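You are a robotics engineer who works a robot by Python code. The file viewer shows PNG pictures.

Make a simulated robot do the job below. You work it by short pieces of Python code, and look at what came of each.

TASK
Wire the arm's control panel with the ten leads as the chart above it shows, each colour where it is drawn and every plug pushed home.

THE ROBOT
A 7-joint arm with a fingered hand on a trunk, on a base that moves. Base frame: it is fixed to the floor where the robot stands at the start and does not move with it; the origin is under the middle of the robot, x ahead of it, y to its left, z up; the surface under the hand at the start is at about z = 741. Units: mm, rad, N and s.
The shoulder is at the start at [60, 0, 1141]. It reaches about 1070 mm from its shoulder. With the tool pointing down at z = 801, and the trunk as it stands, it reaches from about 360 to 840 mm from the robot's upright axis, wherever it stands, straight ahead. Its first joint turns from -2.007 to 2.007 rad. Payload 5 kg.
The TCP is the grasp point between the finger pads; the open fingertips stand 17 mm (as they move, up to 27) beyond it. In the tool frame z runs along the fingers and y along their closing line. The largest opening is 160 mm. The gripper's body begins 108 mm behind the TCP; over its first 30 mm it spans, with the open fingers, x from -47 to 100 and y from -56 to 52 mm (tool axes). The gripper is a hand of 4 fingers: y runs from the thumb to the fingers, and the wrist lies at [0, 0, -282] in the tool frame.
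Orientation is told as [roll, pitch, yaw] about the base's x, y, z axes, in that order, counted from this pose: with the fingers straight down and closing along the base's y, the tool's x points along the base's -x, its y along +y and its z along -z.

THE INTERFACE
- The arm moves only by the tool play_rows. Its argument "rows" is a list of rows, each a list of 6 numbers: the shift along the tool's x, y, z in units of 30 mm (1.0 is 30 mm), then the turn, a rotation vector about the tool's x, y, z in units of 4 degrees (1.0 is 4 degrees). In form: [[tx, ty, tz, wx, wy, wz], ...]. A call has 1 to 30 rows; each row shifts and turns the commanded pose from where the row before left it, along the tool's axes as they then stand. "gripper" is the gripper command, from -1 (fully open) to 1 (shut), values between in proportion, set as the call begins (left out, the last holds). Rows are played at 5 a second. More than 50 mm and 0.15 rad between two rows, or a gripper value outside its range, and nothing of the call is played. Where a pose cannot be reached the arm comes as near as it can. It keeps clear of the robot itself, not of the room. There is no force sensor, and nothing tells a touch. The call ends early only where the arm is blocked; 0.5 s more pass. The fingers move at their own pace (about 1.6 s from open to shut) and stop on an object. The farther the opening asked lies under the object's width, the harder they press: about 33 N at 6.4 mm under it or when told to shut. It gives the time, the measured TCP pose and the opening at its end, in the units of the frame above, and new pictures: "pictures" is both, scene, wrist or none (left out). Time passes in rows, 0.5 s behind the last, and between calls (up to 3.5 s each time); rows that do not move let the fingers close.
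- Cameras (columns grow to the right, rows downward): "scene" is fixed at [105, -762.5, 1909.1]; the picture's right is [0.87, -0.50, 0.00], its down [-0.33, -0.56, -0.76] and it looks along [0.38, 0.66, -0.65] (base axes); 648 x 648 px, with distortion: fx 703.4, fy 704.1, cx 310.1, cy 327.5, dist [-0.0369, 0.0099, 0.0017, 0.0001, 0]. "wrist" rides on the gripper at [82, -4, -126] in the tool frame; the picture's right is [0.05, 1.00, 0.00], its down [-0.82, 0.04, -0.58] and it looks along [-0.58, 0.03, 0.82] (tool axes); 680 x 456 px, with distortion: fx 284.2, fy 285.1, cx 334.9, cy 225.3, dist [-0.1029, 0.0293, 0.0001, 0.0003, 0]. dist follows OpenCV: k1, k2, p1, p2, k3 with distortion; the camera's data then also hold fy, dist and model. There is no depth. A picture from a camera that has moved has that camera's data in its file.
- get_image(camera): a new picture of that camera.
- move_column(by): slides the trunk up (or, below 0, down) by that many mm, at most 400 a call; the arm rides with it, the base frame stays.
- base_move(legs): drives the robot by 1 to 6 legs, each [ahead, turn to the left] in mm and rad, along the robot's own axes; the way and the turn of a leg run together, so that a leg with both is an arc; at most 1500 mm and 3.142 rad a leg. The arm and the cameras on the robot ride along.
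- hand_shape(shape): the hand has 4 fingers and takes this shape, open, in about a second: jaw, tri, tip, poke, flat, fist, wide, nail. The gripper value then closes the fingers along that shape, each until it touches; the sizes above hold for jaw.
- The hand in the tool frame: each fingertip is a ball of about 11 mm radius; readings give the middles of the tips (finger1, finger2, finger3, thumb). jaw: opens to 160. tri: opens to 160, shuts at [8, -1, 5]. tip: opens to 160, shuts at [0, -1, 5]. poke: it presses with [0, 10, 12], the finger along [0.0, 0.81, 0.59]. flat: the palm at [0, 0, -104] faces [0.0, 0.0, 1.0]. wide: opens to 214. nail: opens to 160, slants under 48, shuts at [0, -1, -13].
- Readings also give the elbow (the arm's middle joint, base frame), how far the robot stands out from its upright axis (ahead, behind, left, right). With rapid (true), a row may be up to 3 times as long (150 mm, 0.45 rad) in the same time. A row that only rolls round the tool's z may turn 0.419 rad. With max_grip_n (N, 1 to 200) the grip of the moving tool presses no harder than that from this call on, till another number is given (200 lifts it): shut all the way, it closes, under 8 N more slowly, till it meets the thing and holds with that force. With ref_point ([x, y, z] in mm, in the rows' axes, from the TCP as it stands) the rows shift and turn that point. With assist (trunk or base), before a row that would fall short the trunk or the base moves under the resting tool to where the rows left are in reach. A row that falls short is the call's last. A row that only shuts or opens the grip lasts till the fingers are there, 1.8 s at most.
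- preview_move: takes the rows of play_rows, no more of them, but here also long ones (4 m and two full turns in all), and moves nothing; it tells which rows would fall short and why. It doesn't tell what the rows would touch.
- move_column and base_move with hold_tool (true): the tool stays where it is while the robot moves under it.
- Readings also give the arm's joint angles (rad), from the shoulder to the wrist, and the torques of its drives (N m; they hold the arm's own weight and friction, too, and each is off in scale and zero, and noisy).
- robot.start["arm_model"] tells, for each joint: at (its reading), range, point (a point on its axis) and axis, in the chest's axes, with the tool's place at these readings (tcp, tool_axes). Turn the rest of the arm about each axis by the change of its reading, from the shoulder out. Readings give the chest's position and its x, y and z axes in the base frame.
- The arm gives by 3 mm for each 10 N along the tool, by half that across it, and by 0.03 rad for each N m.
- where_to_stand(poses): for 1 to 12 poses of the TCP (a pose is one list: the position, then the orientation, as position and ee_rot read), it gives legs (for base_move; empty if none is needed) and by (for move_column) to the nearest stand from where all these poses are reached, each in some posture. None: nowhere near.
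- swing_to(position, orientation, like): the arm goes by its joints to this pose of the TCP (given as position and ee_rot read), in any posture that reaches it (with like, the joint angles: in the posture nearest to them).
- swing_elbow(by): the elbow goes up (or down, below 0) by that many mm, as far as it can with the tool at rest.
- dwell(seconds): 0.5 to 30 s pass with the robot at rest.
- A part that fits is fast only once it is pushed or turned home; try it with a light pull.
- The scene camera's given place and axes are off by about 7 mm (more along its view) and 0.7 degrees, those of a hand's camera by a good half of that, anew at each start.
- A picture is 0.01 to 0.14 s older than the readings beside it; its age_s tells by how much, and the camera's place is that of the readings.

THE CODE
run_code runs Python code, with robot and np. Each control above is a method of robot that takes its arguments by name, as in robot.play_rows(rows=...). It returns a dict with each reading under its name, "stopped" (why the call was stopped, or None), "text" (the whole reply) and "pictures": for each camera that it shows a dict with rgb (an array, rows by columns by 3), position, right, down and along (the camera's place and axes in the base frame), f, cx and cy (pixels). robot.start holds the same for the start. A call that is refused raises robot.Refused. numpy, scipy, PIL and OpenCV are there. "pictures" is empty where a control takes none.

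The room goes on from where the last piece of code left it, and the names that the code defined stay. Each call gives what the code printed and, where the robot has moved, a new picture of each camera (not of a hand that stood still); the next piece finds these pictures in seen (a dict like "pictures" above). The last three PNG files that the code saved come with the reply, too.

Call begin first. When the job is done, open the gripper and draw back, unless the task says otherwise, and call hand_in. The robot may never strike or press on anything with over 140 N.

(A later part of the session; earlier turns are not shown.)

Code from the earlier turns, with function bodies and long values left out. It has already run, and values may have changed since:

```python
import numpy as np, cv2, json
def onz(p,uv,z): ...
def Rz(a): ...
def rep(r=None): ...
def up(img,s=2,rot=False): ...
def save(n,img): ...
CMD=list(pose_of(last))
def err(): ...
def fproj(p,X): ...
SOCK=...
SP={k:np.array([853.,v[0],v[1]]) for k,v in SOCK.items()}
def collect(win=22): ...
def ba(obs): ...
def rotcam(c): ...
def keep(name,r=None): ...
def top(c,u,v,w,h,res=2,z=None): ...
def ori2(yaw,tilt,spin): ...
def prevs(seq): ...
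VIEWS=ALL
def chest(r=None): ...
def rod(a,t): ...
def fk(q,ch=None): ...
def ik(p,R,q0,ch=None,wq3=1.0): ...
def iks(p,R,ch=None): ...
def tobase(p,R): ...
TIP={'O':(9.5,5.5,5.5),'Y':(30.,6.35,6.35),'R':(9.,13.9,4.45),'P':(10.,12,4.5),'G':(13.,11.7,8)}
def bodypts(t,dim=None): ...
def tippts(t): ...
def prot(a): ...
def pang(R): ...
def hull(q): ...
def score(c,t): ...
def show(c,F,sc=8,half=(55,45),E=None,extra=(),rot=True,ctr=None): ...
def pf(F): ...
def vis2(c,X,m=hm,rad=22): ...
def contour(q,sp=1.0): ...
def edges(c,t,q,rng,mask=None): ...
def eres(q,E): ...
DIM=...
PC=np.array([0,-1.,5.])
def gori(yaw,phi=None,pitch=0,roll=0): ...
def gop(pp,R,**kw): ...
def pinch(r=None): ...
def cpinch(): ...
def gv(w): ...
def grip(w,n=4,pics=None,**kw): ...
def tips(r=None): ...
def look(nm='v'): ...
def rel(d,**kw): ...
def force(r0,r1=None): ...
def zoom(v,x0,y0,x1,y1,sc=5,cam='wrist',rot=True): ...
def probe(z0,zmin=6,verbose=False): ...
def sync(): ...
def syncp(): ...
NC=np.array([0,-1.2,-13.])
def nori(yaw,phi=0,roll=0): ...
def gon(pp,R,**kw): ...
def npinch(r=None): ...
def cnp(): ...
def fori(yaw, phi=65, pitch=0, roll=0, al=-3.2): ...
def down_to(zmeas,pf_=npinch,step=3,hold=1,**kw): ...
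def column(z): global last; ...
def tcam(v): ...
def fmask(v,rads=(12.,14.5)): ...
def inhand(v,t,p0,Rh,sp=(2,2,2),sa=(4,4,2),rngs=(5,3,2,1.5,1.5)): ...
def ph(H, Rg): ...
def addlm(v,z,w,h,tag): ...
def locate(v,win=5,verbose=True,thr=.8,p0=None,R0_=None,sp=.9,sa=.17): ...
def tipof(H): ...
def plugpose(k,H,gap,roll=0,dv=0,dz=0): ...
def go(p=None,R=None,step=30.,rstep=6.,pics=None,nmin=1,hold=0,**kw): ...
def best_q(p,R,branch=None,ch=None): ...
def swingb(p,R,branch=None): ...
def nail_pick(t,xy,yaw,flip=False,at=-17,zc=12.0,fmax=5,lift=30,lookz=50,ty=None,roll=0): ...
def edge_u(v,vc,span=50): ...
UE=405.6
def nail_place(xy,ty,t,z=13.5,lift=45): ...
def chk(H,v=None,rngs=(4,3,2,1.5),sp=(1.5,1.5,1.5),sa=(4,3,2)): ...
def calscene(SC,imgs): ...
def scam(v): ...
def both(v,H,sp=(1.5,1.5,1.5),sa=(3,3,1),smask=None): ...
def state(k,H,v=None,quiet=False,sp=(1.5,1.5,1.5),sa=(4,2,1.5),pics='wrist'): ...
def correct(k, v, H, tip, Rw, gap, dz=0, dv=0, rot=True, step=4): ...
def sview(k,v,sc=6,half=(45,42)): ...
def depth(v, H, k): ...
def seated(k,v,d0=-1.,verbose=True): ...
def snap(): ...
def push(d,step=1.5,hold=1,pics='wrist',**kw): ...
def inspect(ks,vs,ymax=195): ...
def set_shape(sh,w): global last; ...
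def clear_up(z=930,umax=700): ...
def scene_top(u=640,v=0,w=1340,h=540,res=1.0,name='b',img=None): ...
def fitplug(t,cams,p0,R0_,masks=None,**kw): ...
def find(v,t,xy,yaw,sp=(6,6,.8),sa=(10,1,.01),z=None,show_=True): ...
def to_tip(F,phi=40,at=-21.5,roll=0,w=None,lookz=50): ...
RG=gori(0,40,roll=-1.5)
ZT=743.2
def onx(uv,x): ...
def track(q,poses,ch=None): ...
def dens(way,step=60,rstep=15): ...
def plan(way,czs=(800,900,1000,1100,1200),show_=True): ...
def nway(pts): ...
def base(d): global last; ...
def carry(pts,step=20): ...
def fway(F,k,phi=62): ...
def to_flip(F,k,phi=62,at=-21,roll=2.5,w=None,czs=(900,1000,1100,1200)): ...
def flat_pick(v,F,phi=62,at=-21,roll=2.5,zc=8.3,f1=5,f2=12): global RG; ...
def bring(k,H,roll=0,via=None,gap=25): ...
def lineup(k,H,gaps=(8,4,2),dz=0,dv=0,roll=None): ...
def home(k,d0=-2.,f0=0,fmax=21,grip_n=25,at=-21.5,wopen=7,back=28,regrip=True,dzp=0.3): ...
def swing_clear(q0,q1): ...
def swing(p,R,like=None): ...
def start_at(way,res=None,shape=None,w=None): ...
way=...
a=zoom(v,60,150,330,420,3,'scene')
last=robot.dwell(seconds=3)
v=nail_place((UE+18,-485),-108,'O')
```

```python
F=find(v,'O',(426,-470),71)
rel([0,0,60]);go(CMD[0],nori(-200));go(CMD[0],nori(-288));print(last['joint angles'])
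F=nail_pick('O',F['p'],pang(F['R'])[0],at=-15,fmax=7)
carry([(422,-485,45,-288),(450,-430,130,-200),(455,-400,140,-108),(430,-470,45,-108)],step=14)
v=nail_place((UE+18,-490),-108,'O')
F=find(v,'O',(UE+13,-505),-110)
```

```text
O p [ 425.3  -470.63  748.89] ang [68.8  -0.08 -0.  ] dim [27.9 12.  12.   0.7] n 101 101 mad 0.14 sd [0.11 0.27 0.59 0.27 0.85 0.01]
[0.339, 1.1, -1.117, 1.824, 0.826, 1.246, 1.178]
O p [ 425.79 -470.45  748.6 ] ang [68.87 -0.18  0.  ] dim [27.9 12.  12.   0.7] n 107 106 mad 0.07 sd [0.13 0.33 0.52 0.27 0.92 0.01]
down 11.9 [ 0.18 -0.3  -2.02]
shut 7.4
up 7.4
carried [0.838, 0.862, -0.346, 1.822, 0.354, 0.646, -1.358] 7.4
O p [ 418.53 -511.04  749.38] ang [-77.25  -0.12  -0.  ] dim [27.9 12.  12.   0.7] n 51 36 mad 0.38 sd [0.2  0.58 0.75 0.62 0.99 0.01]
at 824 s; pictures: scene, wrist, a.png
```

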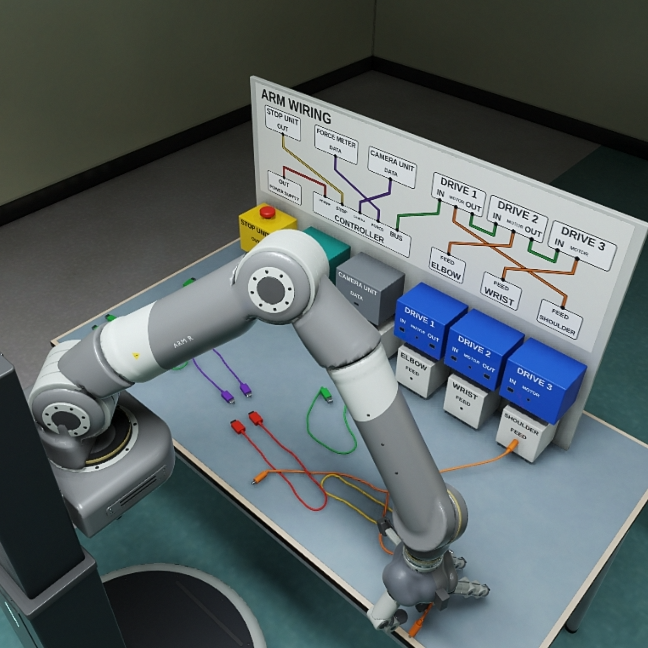

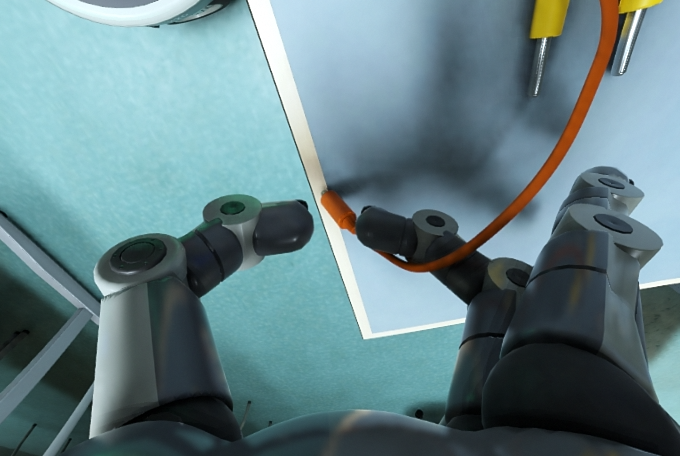

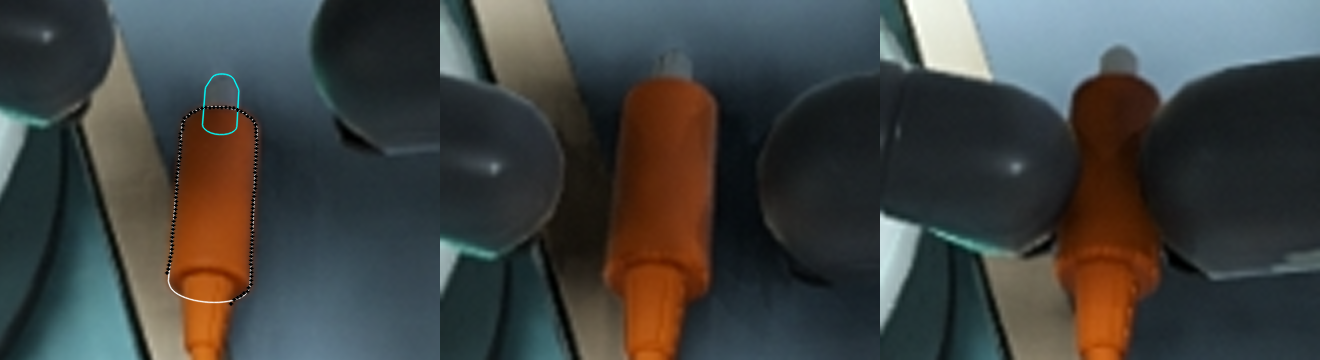

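```python
save('a',np.hstack([zoom(v,340,480,500,648,5,'scene'),up(v['wrist']['rgb'][120:330,280:440],4)]))
print(tips()-[0,0,ZT],last['fingertips'])
```

```text
[[ 550.   -499.56   60.45]
 [ 442.15 -495.12   57.66]
 [ 533.77 -557.28   61.  ]
 [ 402.09 -481.83   60.34]] [[29.7, 123.4, -14.0], [0.4, 19.5, -11.7], [-30.2, 125.9, -14.9], [0.6, -22.7, -14.5]]
at 824 s; pictures: a.png
```

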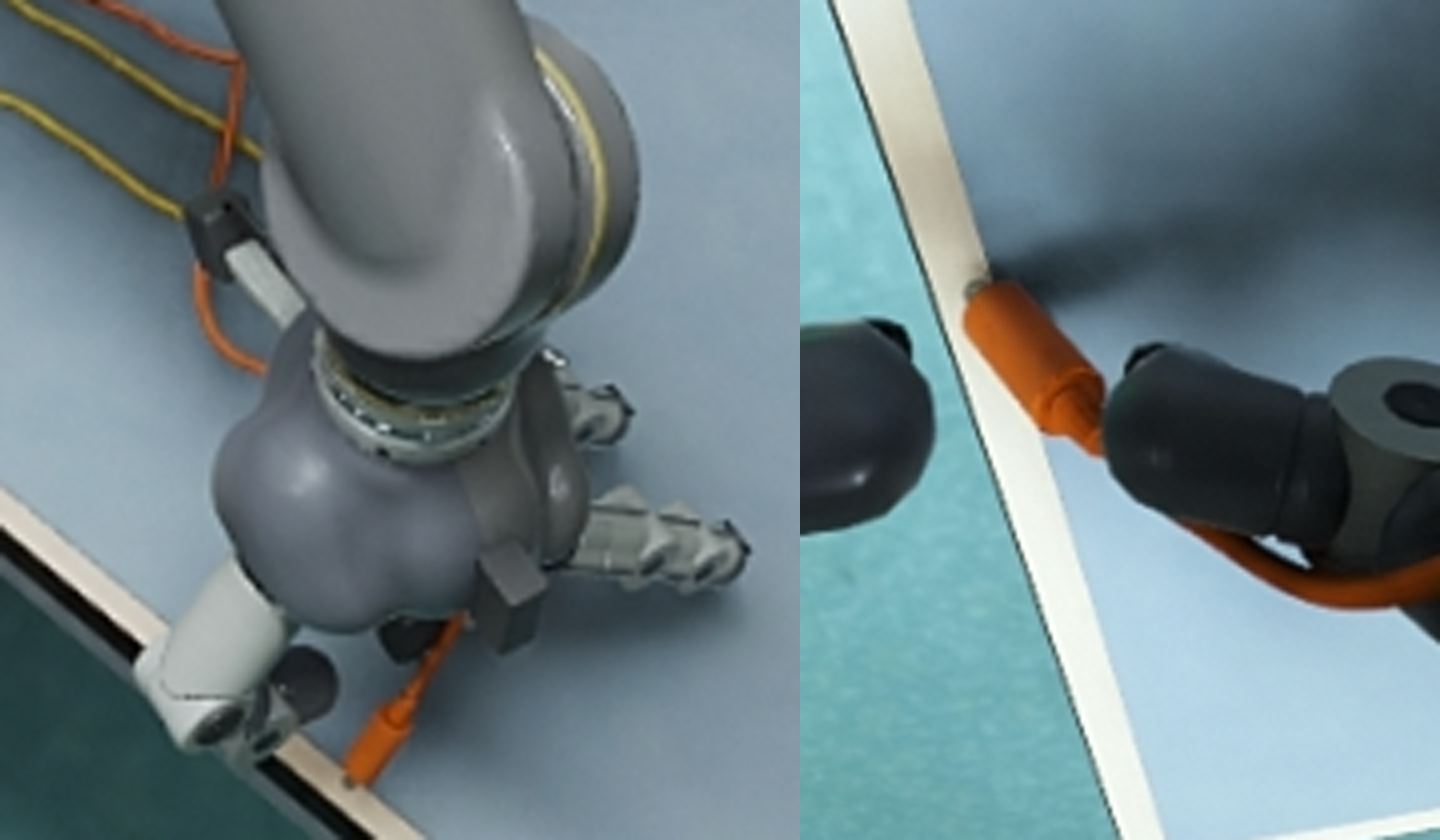

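```python
rel([45,0,-12],step=6);grip(110,8,pics='both');a=keep('x')
rel([20,0,90],step=10,hold=3,pics='both');v=keep('x')
save('a',a['wrist']['rgb'])
```

```text
at 831 s; pictures: scene, wrist, a.png
```

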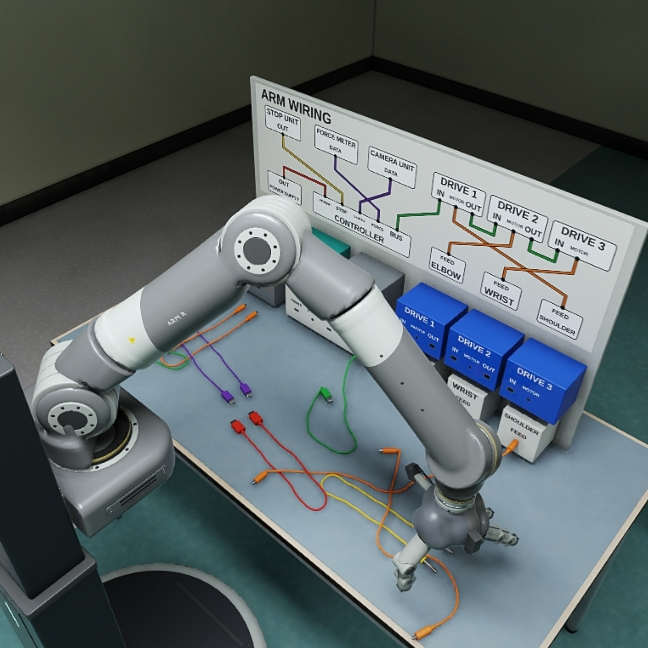

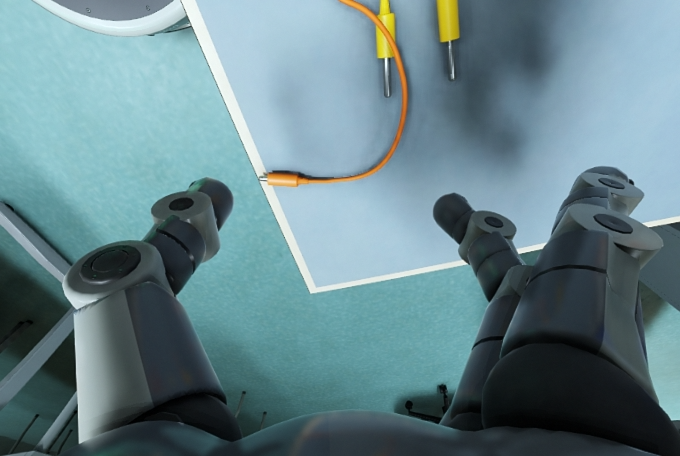

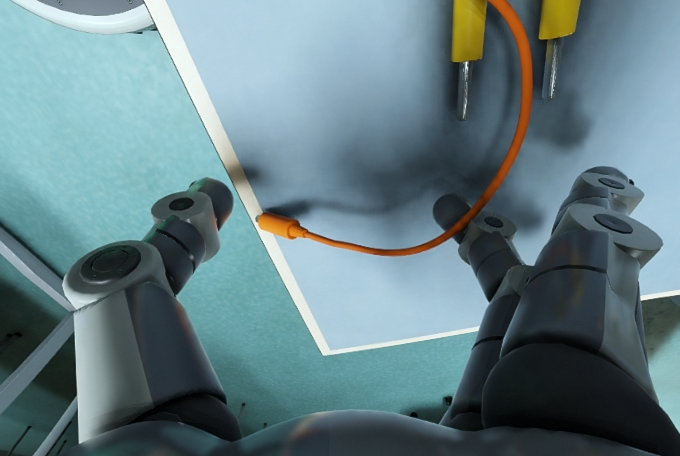

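```python
print(onz(v['cam'],[(268,179),(298,181)],ZT+6))
P=onz(v['cam'],[(268,179),(298,181)],ZT+6);y=np.degrees(np.arctan2(*(P[0]-P[1])[1::-1]))
F=find(v,'O',P[0],y)
grip(24,3);go(CMD[0],nori(-190))
F=nail_pick('O',F['p'],pang(F['R'])[0],at=-15,fmax=7)
carry([(428,-497,45,-192),(440,-540,90,-150),(430,-590,50,-110)],step=12)
v=look();save('a',v['wrist']['rgb'])
```

```text
[[ 418.7  -510.04  749.2 ]
 [ 445.5  -519.43  749.2 ]]
O p [ 418.43 -509.9   748.61] ang [160.98   0.05  -0.  ] dim [27.9 12.  12.   0.7] n 76 76 mad 0.20 sd [0.29 0.35 0.74 0.76 0.95 0.01]
O p [ 417.   -511.25  748.86] ang [160.63  -0.14  -0.  ] dim [27.9 12.  12.   0.7] n 115 115 mad 0.15 sd [0.28 0.11 0.46 0.25 0.91 0.01]
down 11.8 [ 0.04 -0.08  0.14]
shut 5.5
up 5.5
carried [0.955, 1.042, -0.38, 1.405, 0.241, 0.916, -1.391] 5.6
at 850 s; pictures: scene, wrist, a.png
```

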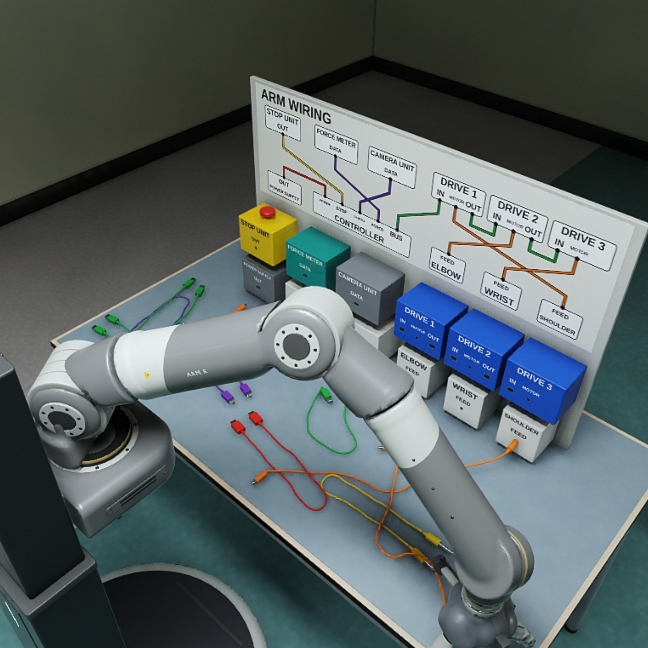

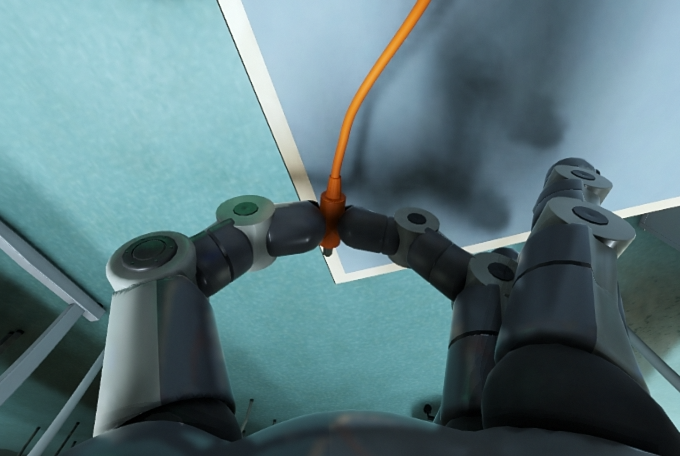

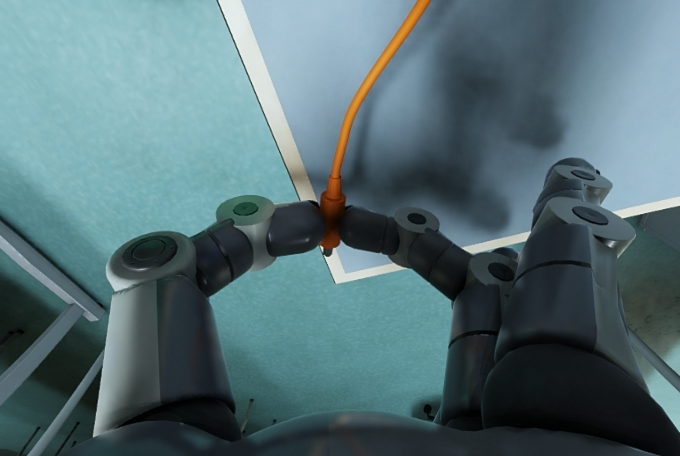

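```python
v=nail_place((UE+19,-600),-110,'O')
F=find(v,'O',(UE+13,-615),-112)
def round_pick(v,F,phi=62,at=-22,roll=13,e=5.5,f2=12,dy=-3,zc=None):
    global RG
    t=F['t'];W=DIM[t][1];y=pang(F['R'])[0]
    ue=edge_u(v,F['p'][1]-25,30)[1]
    if abs(ue-UE)>2.5: print('edge?',ue);ue=UE
    t0=F['p']+at*F['R'][:,0];sh=(t0[0]-ue-e)/F['R'][0,1];tgt=t0-F['R'][:,1]*sh;print('edge',ue,'e0 %.1f shift %.1f'%(t0[0]-ue,sh))
    d=tgt-pinch();d[2]=0;pp=cpinch()+d;pp[2]=cpinch()[2]-(pinch()[2]-ZT)+26
    RG=fori(0,phi,roll=roll);w=W+2*abs(sh)+8
    gop(pp,Rz(y+dy)@RG,step=10,hold=2,gripper=gv(w));r0=last
    down_to(W/2+1 if zc is None else zc,pinch,pics='wrist');a=keep('x');print('down',force(r0),tips()[:,2]-ZT)
    for ww in np.arange(w-8,W+6,-7): grip(ww,1)
    grip(None,8,pics='wrist',max_grip_n=5);b=keep('x');print('shut',last['opening'],'%.1f'%(pinch()[2]-ZT),force(r0))
    rel([0,0,25],step=4);syncp();grip(None,3,max_grip_n=f2,pics='both');c=keep('x');print('up',last['opening'])
    RG=fori(0,phi)
    Hs=[inhand(c,t,RG.T@np.array([x0,0,-2.])+PC,RG.T,sp=(3,3,1.5),sa=(6,2,.1),rngs=(8,5,3,2,1.5,1.5)) for x0 in (-at-1,-at-5)]
    H=max(Hs,key=lambda h:h['inl']);ph(H,RG)
    save('a',np.hstack([zoom(a,260,150,400,260,4,rot=False)[:440],zoom(b,290,150,380,260,4,rot=False),show(tcam(c),H,5,(40,44),E=H['E'][0],rot=False)]))
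    if H['inl']<25: raise RuntimeError('lost')
    return H
k='WRI'
v,F=to_flip(F,k,roll=8,w=34)
H=round_pick(v,F)
```

```text
O p [ 420.22 -615.38  750.09] ang [-117.44    0.15   -0.  ] dim [27.9 12.  12.   0.7] n 110 109 mad 0.10 sd [0.12 0.3  0.51 0.28 0.93 0.01]
plan cz 1200 margin 0.33 q6min 1.06 [ 0.82  0.99 -0.    1.76  1.86 -1.2   1.42] [ 0.6   1.2  -0.    1.73 -0.31 -1.06  1.96]
plan cz 1100 margin 0.21 q6min 0.96 [ 0.82  0.77 -0.    1.84  1.94 -1.2   1.26] [ 0.6   0.96 -0.    1.88 -0.39 -0.96  2.  ]
swing [0.768, 0.993, -0.066, 1.756, 1.88, -1.148, 1.401] [ 0.82  0.14 -1.1 ] [0.04 0.32 0.03]
O p [ 421.89 -613.79  749.89] ang [-117.62   -0.16   -0.  ] dim [27.9 12.  12.   0.7] n 107 106 mad 0.05 sd [0.14 0.29 0.53 0.27 0.93 0.01]
edge 407.9166666666667 e0 24.2 shift 21.1
down [-0.3  -0.83  1.37] [ 20.58   1.66 -30.94  18.04]
shut 12.5 8.9 [-2.05  0.49  3.07]
up 8.0
in hand: front [19.08 -3.28 -0.39] ang [-7.59  1.29 -0.  ] n 63 62 mad 0.12 sd [0.57 0.1  0.65 0.39 1.63 0.1 ]
at 885 s; pictures: scene, wrist, a.png
```

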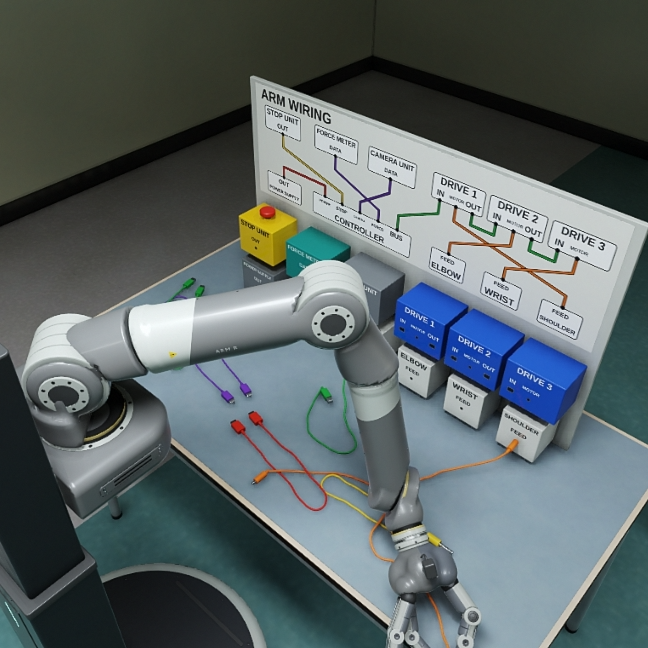

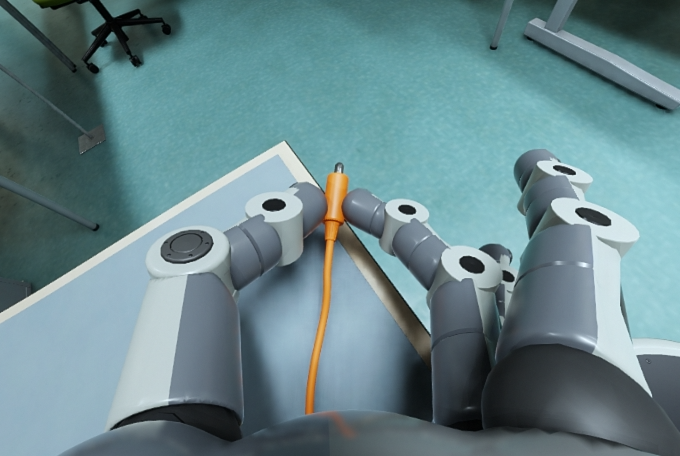

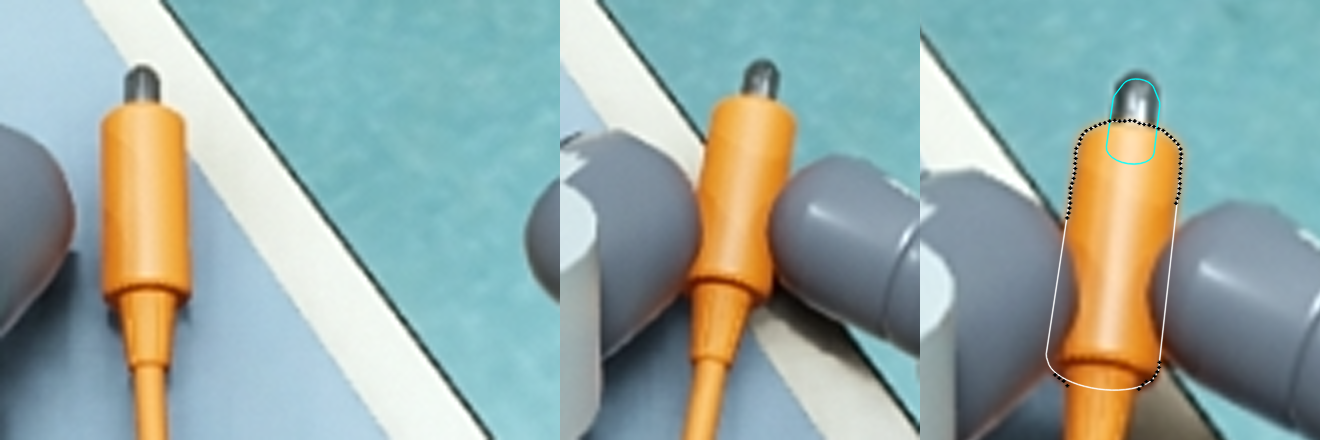

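```python
c=VIEWS[-1]
for pt in (0,5,10,15):
    Rh=RG.T@prot([-7.5,pt,0])
    h=inhand(c,'O',H['p'],Rh,sp=(3,3,3),sa=(6,.1,.1),rngs=(4,3,2,1.5));ph(h,RG)
h=inhand(c,'O',H['p'],H['R'],sp=(3,3,3),sa=(6,12,.1),rngs=(4,3,2,1.5,1.5));ph(h,RG)
save('a',np.hstack([show(tcam(c),x,10,(30,42),E=x['E'][0],rot=False) for x in (H,h)]))
```

```text
in hand: front [18.31 -3.19  0.47] ang [-7.73  0.   -0.  ] n 64 62 mad 0.15 sd [0.46 0.07 0.62 0.39 0.1  0.1 ]
in hand: front [19.34 -3.3  -0.25] ang [-7.44  5.   -0.01] n 64 62 mad 0.15 sd [0.42 0.07 0.68 0.39 0.1  0.1 ]
in hand: front [19.62 -3.31 -0.02] ang [-7.04 10.   -0.08] n 64 61 mad 0.17 sd [0.32 0.07 0.65 0.44 0.1  0.1 ]
in hand: front [20.01 -3.33  0.1 ] ang [-6.57 14.99 -0.24] n 61 58 mad 0.18 sd [0.3  0.07 0.76 0.44 0.1  0.1 ]
in hand: front [18.86 -3.23  0.12] ang [-7.5   2.86 -0.  ] n 63 61 mad 0.14 sd [0.77 0.07 0.75 0.44 3.17 0.1 ]
at 885 s; pictures: a.png
```

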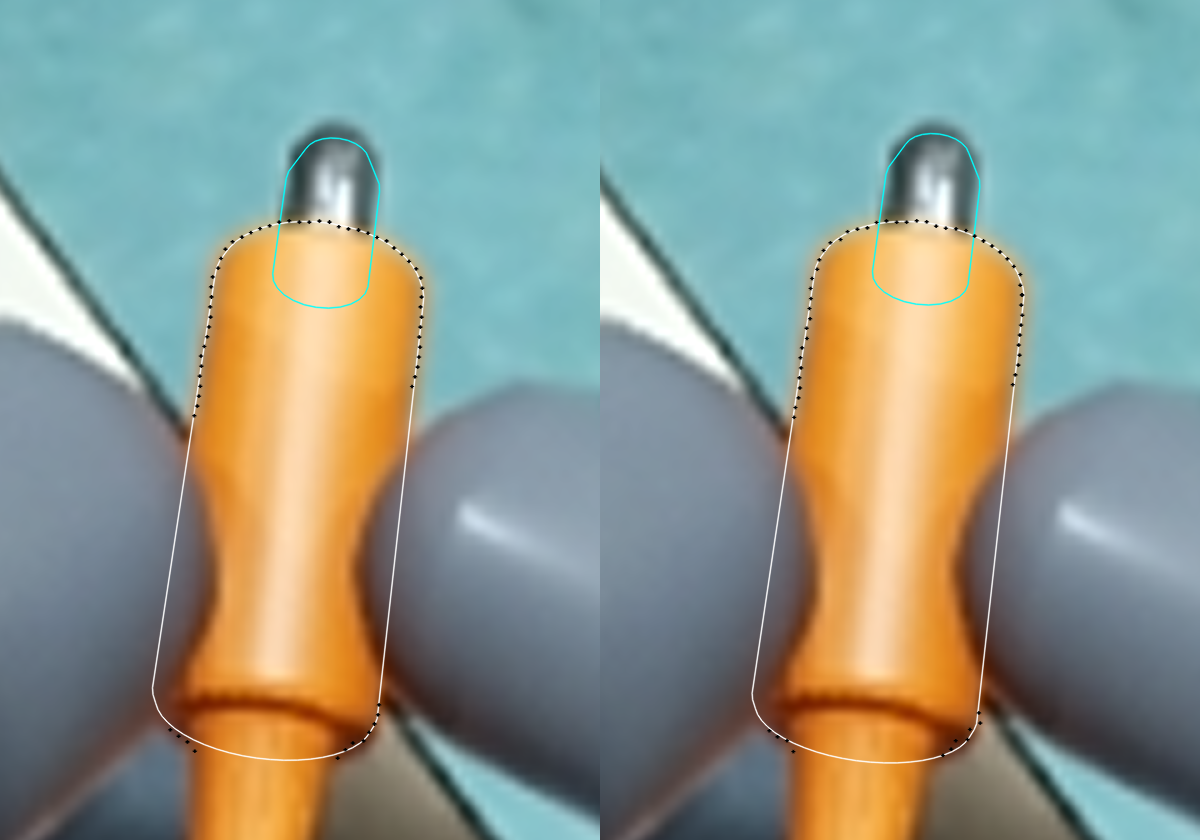

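```python
a=[w for w in VIEWS if w['name']=='x'][-3]
Fa=find(a,'O',F['p'],-117.6,sp=(3,3,1),sa=(3,.2,.2))
def prof(c,F):
    # picture along the plug's top line: luminance and colour score against x on the axis
    xs=np.arange(-34,16,.1);q=fproj(c,F['p']+xs[:,None]*F['R'][:,0]).astype(np.float32)
    return xs,cv2.remap(np.ascontiguousarray(c['rgb']).astype(np.float32),q[None,:,0],q[None,:,1],cv2.INTER_CUBIC)[0]
save('a',np.hstack([show(a['cam'],Fa,10,(30,42),rot=False),show(tcam(c),H,10,(30,42),rot=False)]))
ph(dict(Fa,p=a['R'].T@(Fa['p']-a['p']),R=a['R'].T@Fa['R']),RG)
```

```text
O p [ 421.11 -612.97  750.77] ang [-116.47    0.05    0.  ] dim [27.9 12.  12.   0.7] n 123 120 mad 0.13 sd [0.08 0.35 0.45 0.23 0.2  0.2 ]
in hand: front [20.53 21.03 -6.76] ang [  3.74  -0.5  -12.46] n 123 120 mad 0.13 sd [0.08 0.35 0.45 0.23 0.2  0.2 ]
at 885 s; pictures: a.png
```

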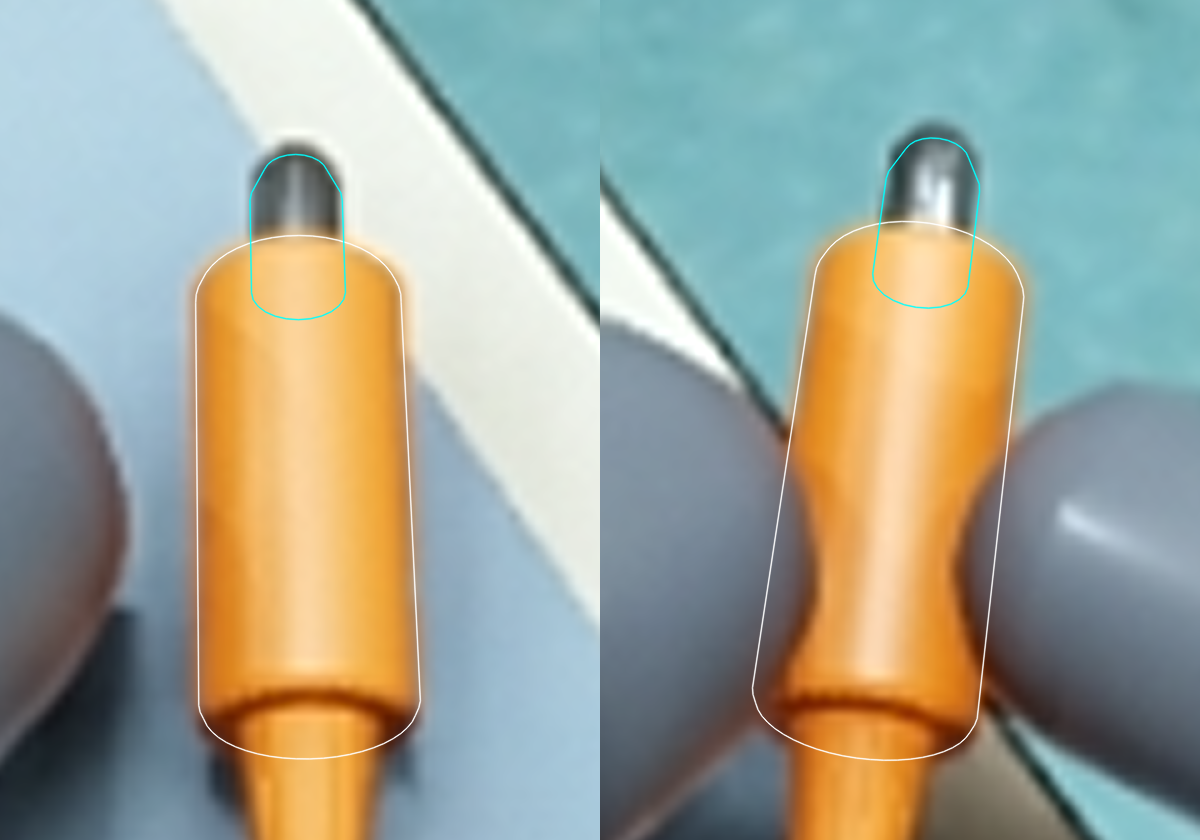

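```python
TIP['O']=(10.,5.5,5.5)
def feed(k,H,tip,target=5.5,fmax=8,n=10,stepx=1.8):
    r0=last;ims=[];d=np.array([min(stepx,max(.5,-tip[0]-.3)),-tip[1]*.7,-tip[2]*.7]);log=[]
    for i in range(n):
        v=push(d,hold=0);f=force(r0);v,H1,tip,Rw=state(k,H,v,quiet=True,sp=(2,1.5,1.5));ims.append(sview(k,v,5,(40,42)));d=np.array([stepx,0,0])
        dp=depth(v,H1,k)+TIP[H['t']][0];log.append(np.r_[f[0],dp,tip[1:],pang(Rw)[:2]])
        if f[0]<-fmax or dp>target or H1['inl']<25: break
    print('F, depth, v, z, yaw, pitch');print(np.round(log,1))
    save('b',np.hstack([ims[0],ims[len(ims)//2],ims[-1]]))
    return dp,-f[0]
def regrip_shift(v):
    H=v['H'];return v['lR']@(H['p']-21*H['R'][:,0]-PC)
def home(k,d0=-2.,f0=0,fmax=21,grip_n=25,at=-21.5,wopen=7,back=28,regrip=True,dzp=0.3):
    t=SOCK[k][2];W=DIM[t][1]
    if f0>2: push(-(f0-1)/1.5,step=3,pics=None)
    if regrip:
        sh=np.zeros(3)
        if 'H' in VIEWS[-1] and last['opening']<W+2: sh=regrip_shift(VIEWS[-1]);ya=CMD[1][:,1];sh=ya*(sh@ya)
        push(sh,step=2,hold=3,pics=None,gripper=gv(W+wopen),max_grip_n=200);v=snap();F=seated(k,v,d0=d0);d0=(F['p']-SP[k])[0]
        if F['inl']<40 or abs(pang(F['R'])[:2]).max()>9: save('c',sview(k,v,5));raise RuntimeError('not in socket?')
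        pw=v['lp']+v['lR']@PC-SP[k]
        push(np.array([at+d0,0,dzp])-pw,step=3,hold=1,pics=None)
    r0=last
    grip(None,6,max_grip_n=grip_n)
    hist=[];s_=d0
    for d in (8,)+(4,)*int(max(0,-d0)/4+1)+(3,)*6:
        v=push(d,step=2.);f=force(r0);F=seated(k,v,d0=min(s_+min(d*.5,2),0),verbose=False);s_=(F['p']-SP[k])[0];pw=v['lp']+v['lR']@PC-SP[k]
        hist.append((f[0],s_,pw[0]))
        if f[0]<-fmax and len(hist)>1 and abs(hist[-1][1]-hist[-2][1])<.25: break
        if f[0]<-fmax-9: break
    print('push (F,seat,pinch)',np.round(hist,1).tolist(),'ang',pang(F['R']))
    push(-(-f[0]-5)/1.5,step=3,pics=None);print('eased',force(r0))
    go(gripper=gv(W+wopen),hold=4,max_grip_n=200) if False else push(0,hold=4,pics=None,gripper=gv(W+wopen),max_grip_n=200)
    push(-5,step=3,pics=None);v=snap();F=seated(k,v);im=sview(k,v,5)
    push(-back,step=5,pics=None);syncp();save('c',im)
    DONE[k]=(F['p']-SP[k])[0]
DONE={'SHO':-.8,'CBUS':.3}
bring(k,H)
v,H1,tip,Rw=lineup(k,H)
dp,f0=feed(k,H1,tip,target=4.5)
```

```text
q [0.548, 1.176, -0.195, 1.831, -0.443, -1.269, 2.154] chest 1201.9
tip [-25.43   2.27   2.47] ang [ 3.01  1.57 -0.18] | hand [18.62 -2.41  0.63] [-4.63  2.78 -0.19] inl 65 marks 9 open 7.2
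tip [-7.95  0.16  0.18] ang [ 0.17  0.45 -0.09] | hand [18.6  -2.38  0.68] [-4.51  3.12 -0.21] inl 64 marks 9 open 7.2
tip [-4.22  0.66 -0.1 ] ang [ 0.22  0.65 -0.15] | hand [18.65 -2.4   0.64] [-4.45  3.32 -0.29] inl 64 marks 9 open 7.2
tip [-1.94 -0.85  0.41] ang [ 0.18  0.79 -0.21] | hand [18.7  -2.41  0.55] [-4.49  3.43 -0.36] inl 65 marks 7 open 7.2
F, depth, v, z, yaw, pitch
[[ -1.8  -0.6   0.   -0.7   1.5   1.7]
 [ -1.8   0.1   0.1  -0.5   1.4   1.8]
 [ -1.6   1.    0.   -0.5   0.8   2. ]
 [ -6.1   1.2  -0.1  -0.7   1.    1.8]
 [ -8.    1.4  -0.1  -0.7   1.3   1.6]
 [-12.8   1.5  -0.3  -0.7   0.9   1.8]]
at 907 s; pictures: scene, wrist, a.png, b.png
```

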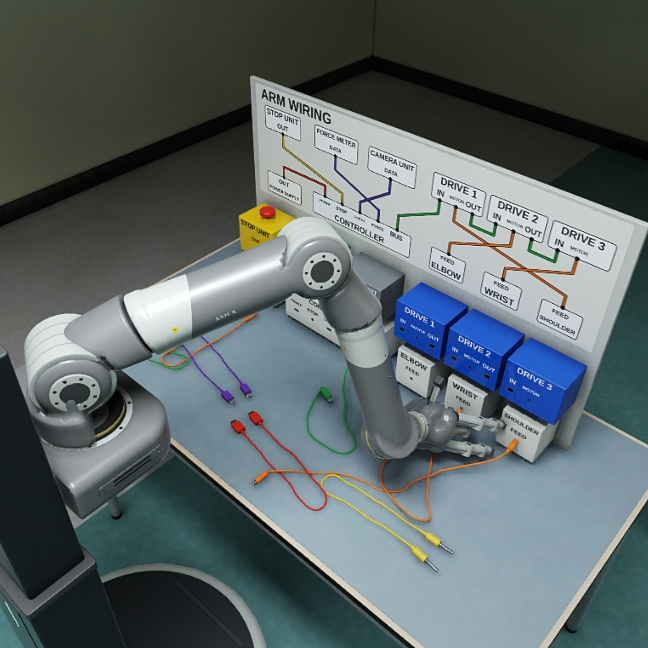

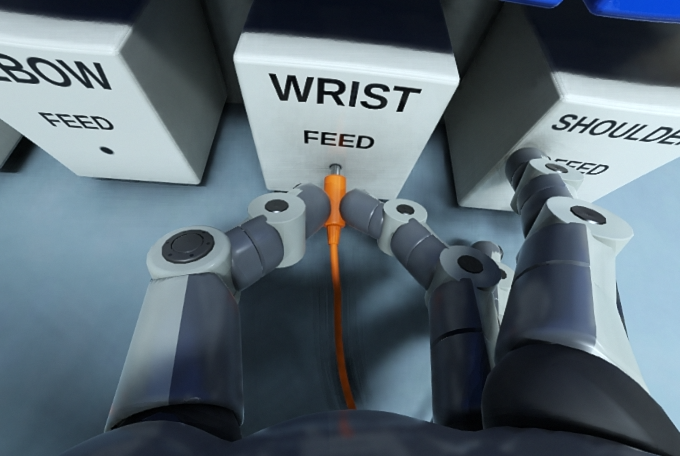

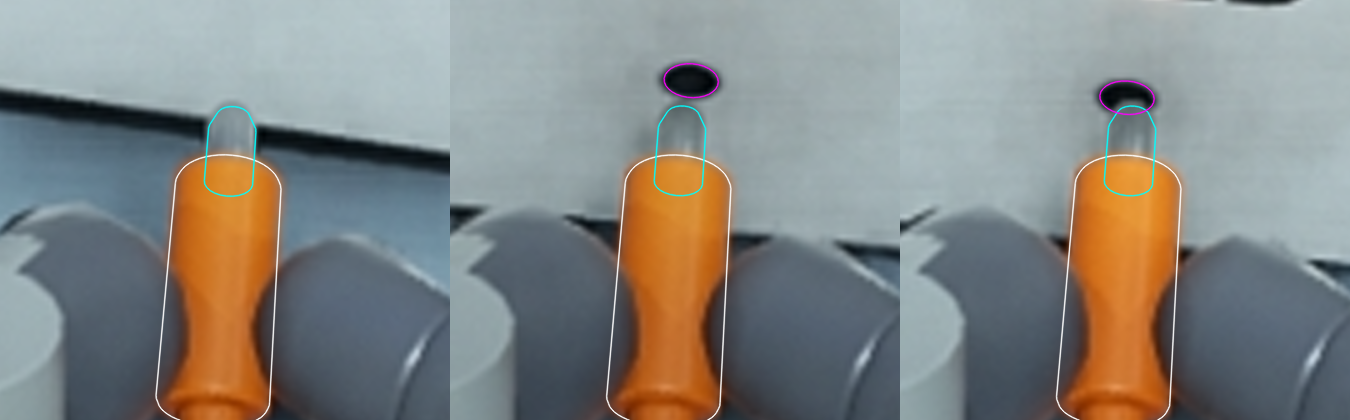

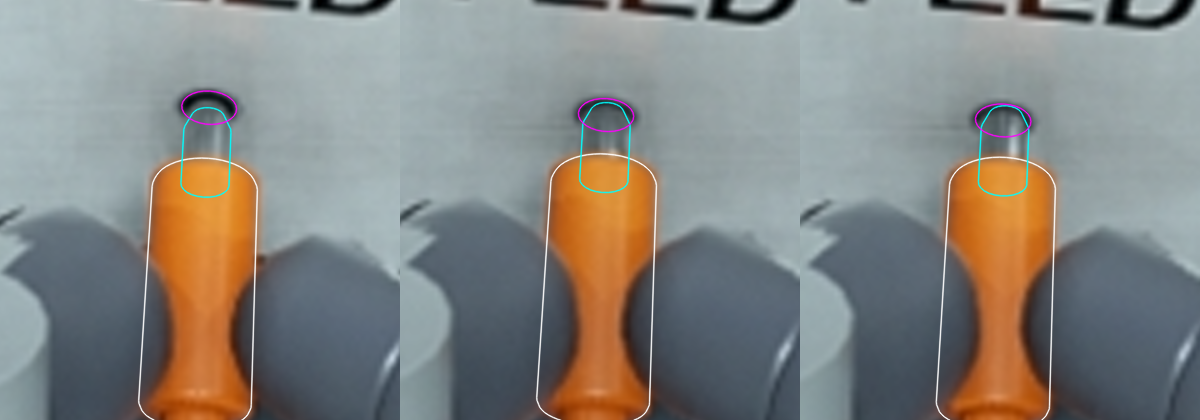

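```python
print(tips()-SP[k],last['fingertips'])
push(-11,step=2,pics=None);r0=last
v,H1,tip,Rw=state(k,H1)
def turn_about_tip(H,yaw=0,pitch=0):
    t=tipof(H);dR=prot([yaw,pitch,0]);R=dR@CMD[1];go(CMD[0]+CMD[1]@t-R@t,R,step=3,rstep=1.5,hold=1)
rel([-3,0,0]);turn_about_tip(H1,-4.5,0);grip(None,4,max_grip_n=9)
for gap in (3,1.5):
    v,H1,tip,Rw=state(k,H1);correct(k,v,H1,tip,Rw,gap,rot=False)
v,H1,tip,Rw=state(k,H1);print('finger1 gap',SP[k][0]-tips()[0,0]-11)
dp,f0=feed(k,H1,tip,target=4.5)
```

```text
[[ -8.87 -97.31  27.36]
 [-24.93 -14.46  -0.84]
 [-38.87 -97.56 -25.09]
 [-27.29  12.72  -0.17]] [[29.6, 96.0, 4.4], [-0.3, 12.2, 5.2], [-30.8, 94.4, 5.4], [-0.1, -15.0, 2.9]]
tip [-1.64  1.57 -0.99] ang [ 1.69  1.44 -0.34] | hand [18.87 -1.56 -0.29] [-2.97  4.16 -0.54] inl 57 marks 8 open 6.5
tip [-3.93  2.01 -0.46] ang [-2.32  1.88 -0.32] | hand [19.14 -1.74 -0.3 ] [-2.64  4.58 -0.6 ] inl 59 marks 9 open 5.3
tip [-2.83 -0.32  0.06] ang [-2.01  2.39 -0.41] | hand [19.5  -1.76 -0.71] [-2.31  5.2  -0.68] inl 59 marks 8 open 5.3
tip [-1.21 -0.1  -0.07] ang [-1.93  3.33 -0.52] | hand [19.61 -1.67 -0.76] [-2.23  6.09 -0.8 ] inl 59 marks 7 open 5.3
finger1 gap 13.87811557558939
F, depth, v, z, yaw, pitch
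[[-0.4 -0.8  0.6 -0.2 -1.9  3.4]]
at 915 s; pictures: scene, wrist, b.png
```

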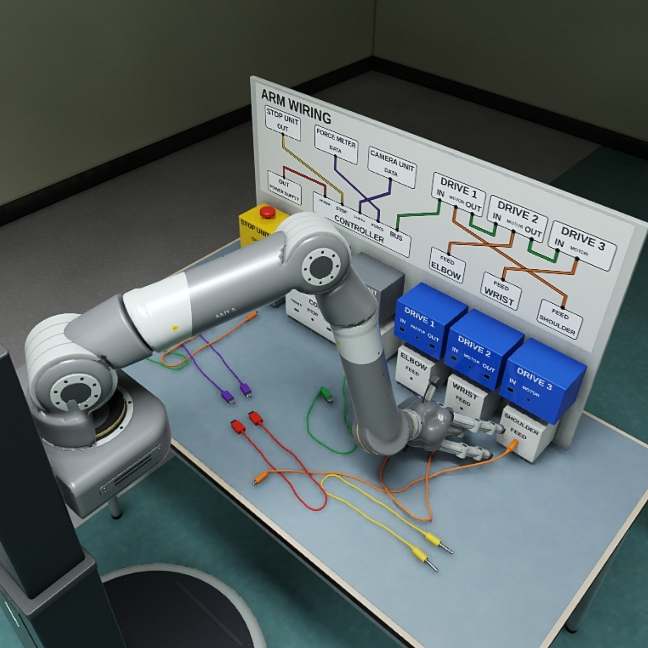

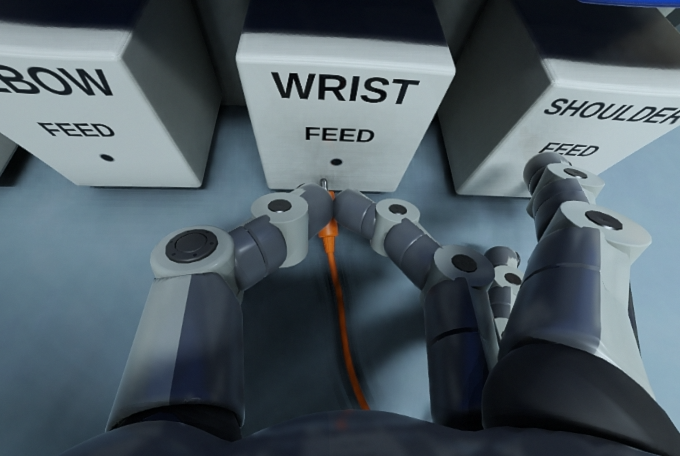

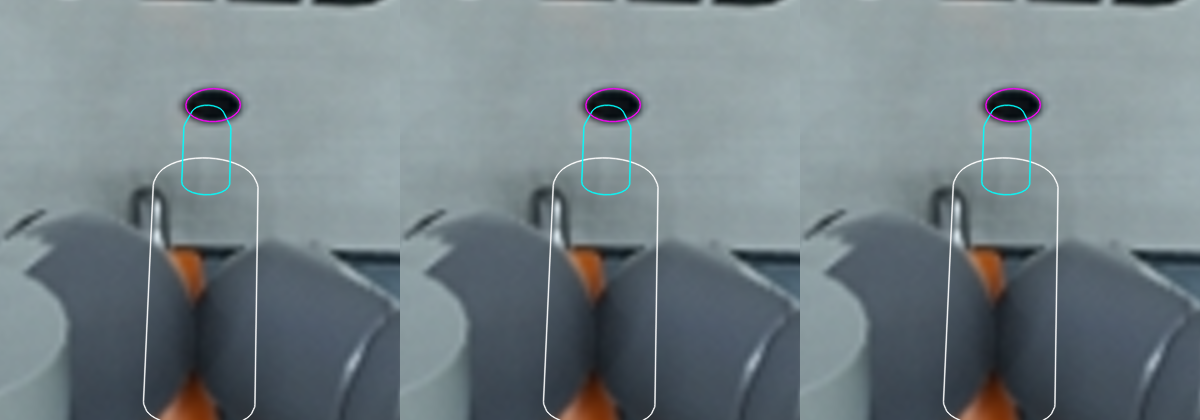

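```python
import inspect as _insp, types
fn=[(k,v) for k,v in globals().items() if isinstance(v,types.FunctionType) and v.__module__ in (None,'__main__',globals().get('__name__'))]
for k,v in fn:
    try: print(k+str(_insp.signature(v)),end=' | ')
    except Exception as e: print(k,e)
print()
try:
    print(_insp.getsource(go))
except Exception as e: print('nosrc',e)
rep()
```

```text
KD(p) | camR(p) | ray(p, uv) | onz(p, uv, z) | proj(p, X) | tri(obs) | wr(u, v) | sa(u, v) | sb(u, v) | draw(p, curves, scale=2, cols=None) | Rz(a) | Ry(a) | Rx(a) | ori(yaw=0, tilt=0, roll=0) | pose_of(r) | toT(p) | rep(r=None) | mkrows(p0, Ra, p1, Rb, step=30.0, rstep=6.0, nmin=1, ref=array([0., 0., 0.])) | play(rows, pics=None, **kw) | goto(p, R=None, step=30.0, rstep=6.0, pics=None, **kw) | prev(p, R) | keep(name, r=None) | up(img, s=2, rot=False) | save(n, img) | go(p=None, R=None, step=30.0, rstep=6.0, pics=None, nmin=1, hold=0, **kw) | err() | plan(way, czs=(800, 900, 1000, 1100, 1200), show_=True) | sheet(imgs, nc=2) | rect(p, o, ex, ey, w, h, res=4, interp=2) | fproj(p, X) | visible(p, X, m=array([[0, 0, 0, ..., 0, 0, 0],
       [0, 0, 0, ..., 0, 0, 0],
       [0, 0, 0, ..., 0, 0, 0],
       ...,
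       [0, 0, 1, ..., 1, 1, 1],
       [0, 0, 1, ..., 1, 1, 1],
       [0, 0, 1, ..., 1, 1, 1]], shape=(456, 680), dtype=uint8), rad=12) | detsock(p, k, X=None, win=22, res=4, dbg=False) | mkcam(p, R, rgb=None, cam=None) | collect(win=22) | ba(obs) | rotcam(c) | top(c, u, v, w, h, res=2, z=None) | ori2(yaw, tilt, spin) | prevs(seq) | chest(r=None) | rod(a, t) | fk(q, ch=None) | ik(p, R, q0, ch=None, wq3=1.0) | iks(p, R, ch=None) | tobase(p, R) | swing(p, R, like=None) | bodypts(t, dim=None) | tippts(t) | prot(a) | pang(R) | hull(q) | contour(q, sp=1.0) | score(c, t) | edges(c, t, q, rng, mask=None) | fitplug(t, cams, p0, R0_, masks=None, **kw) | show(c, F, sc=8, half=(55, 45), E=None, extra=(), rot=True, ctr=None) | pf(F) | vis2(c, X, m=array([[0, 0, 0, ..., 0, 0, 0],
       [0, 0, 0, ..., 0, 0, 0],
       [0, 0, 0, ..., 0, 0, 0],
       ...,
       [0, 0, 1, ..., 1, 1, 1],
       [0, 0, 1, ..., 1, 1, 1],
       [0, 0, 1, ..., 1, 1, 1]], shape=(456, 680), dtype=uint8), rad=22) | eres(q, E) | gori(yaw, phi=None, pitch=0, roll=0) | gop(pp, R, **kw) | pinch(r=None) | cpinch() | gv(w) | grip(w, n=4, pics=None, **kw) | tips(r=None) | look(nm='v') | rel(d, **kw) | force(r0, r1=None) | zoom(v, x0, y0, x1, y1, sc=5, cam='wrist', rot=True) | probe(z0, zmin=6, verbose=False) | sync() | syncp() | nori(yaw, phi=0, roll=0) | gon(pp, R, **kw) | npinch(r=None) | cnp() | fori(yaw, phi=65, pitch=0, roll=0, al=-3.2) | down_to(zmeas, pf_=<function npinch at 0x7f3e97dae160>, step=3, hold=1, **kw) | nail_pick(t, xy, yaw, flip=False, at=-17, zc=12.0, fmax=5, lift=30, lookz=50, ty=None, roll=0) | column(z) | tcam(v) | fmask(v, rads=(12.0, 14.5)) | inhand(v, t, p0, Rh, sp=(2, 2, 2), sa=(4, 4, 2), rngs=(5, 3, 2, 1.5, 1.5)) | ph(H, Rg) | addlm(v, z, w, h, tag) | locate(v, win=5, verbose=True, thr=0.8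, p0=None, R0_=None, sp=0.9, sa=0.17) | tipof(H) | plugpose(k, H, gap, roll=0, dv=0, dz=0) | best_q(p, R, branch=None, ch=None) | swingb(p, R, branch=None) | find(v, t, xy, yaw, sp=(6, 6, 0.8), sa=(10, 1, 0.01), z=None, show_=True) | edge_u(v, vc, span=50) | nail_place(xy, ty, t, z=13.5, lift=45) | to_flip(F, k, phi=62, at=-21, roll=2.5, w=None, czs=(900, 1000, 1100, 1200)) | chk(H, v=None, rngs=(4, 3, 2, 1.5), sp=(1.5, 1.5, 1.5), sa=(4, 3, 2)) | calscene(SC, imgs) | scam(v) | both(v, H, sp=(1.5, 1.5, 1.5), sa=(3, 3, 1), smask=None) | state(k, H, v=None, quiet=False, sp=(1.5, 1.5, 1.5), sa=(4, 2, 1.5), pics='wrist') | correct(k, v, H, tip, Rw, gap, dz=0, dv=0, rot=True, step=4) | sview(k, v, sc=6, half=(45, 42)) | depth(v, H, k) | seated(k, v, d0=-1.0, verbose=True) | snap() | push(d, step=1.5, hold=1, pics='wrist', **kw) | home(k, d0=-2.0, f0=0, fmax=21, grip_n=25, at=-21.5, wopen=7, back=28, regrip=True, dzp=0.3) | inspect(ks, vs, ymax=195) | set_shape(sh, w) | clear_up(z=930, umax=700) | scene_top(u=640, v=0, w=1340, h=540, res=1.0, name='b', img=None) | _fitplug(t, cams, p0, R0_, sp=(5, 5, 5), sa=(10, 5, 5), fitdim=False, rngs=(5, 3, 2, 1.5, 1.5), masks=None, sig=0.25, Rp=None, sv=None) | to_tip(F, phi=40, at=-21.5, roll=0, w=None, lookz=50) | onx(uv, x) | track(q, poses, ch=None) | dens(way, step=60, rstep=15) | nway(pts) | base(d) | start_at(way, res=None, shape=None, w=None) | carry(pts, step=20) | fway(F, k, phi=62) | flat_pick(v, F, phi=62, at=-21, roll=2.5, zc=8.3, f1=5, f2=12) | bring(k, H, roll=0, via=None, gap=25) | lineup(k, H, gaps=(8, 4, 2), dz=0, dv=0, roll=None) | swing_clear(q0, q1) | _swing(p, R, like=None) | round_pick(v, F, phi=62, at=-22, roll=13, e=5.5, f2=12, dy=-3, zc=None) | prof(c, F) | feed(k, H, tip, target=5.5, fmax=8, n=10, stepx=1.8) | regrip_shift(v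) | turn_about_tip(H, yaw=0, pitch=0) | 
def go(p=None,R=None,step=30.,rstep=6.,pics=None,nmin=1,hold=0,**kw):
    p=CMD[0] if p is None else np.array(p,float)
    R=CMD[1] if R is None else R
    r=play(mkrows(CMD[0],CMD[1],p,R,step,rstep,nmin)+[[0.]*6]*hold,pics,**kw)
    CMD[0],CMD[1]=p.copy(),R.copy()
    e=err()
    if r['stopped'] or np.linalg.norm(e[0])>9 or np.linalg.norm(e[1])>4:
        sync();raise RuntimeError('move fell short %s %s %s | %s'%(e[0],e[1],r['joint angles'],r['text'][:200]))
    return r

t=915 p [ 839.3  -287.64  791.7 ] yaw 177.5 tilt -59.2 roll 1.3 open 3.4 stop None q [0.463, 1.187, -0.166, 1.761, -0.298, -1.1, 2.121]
at 915 s; pictures: none, as the robot has not moved
```

```python
print(NC,RG,last['robot x, y, heading'],chest())
v=look()
save('a',up(v['wrist']['rgb'],2,True))
scene_top(640,0,1340,540,1.0,'b');
```

```text
[  0.   -1.2 -13. ] [[ 0.47 -0.05  0.88]
 [-0.   -1.   -0.06]
 [ 0.88  0.03 -0.47]] [125.9, 40.4, 0.301] (array([ 131.95,    1.57, 1201.3 ]), array([[ 1.  , -0.01,  0.  ],
       [ 0.01,  1.  , -0.  ],
       [-0.  ,  0.  ,  1.  ]]))
at 916 s; pictures: scene, wrist, a.png, b.png
```

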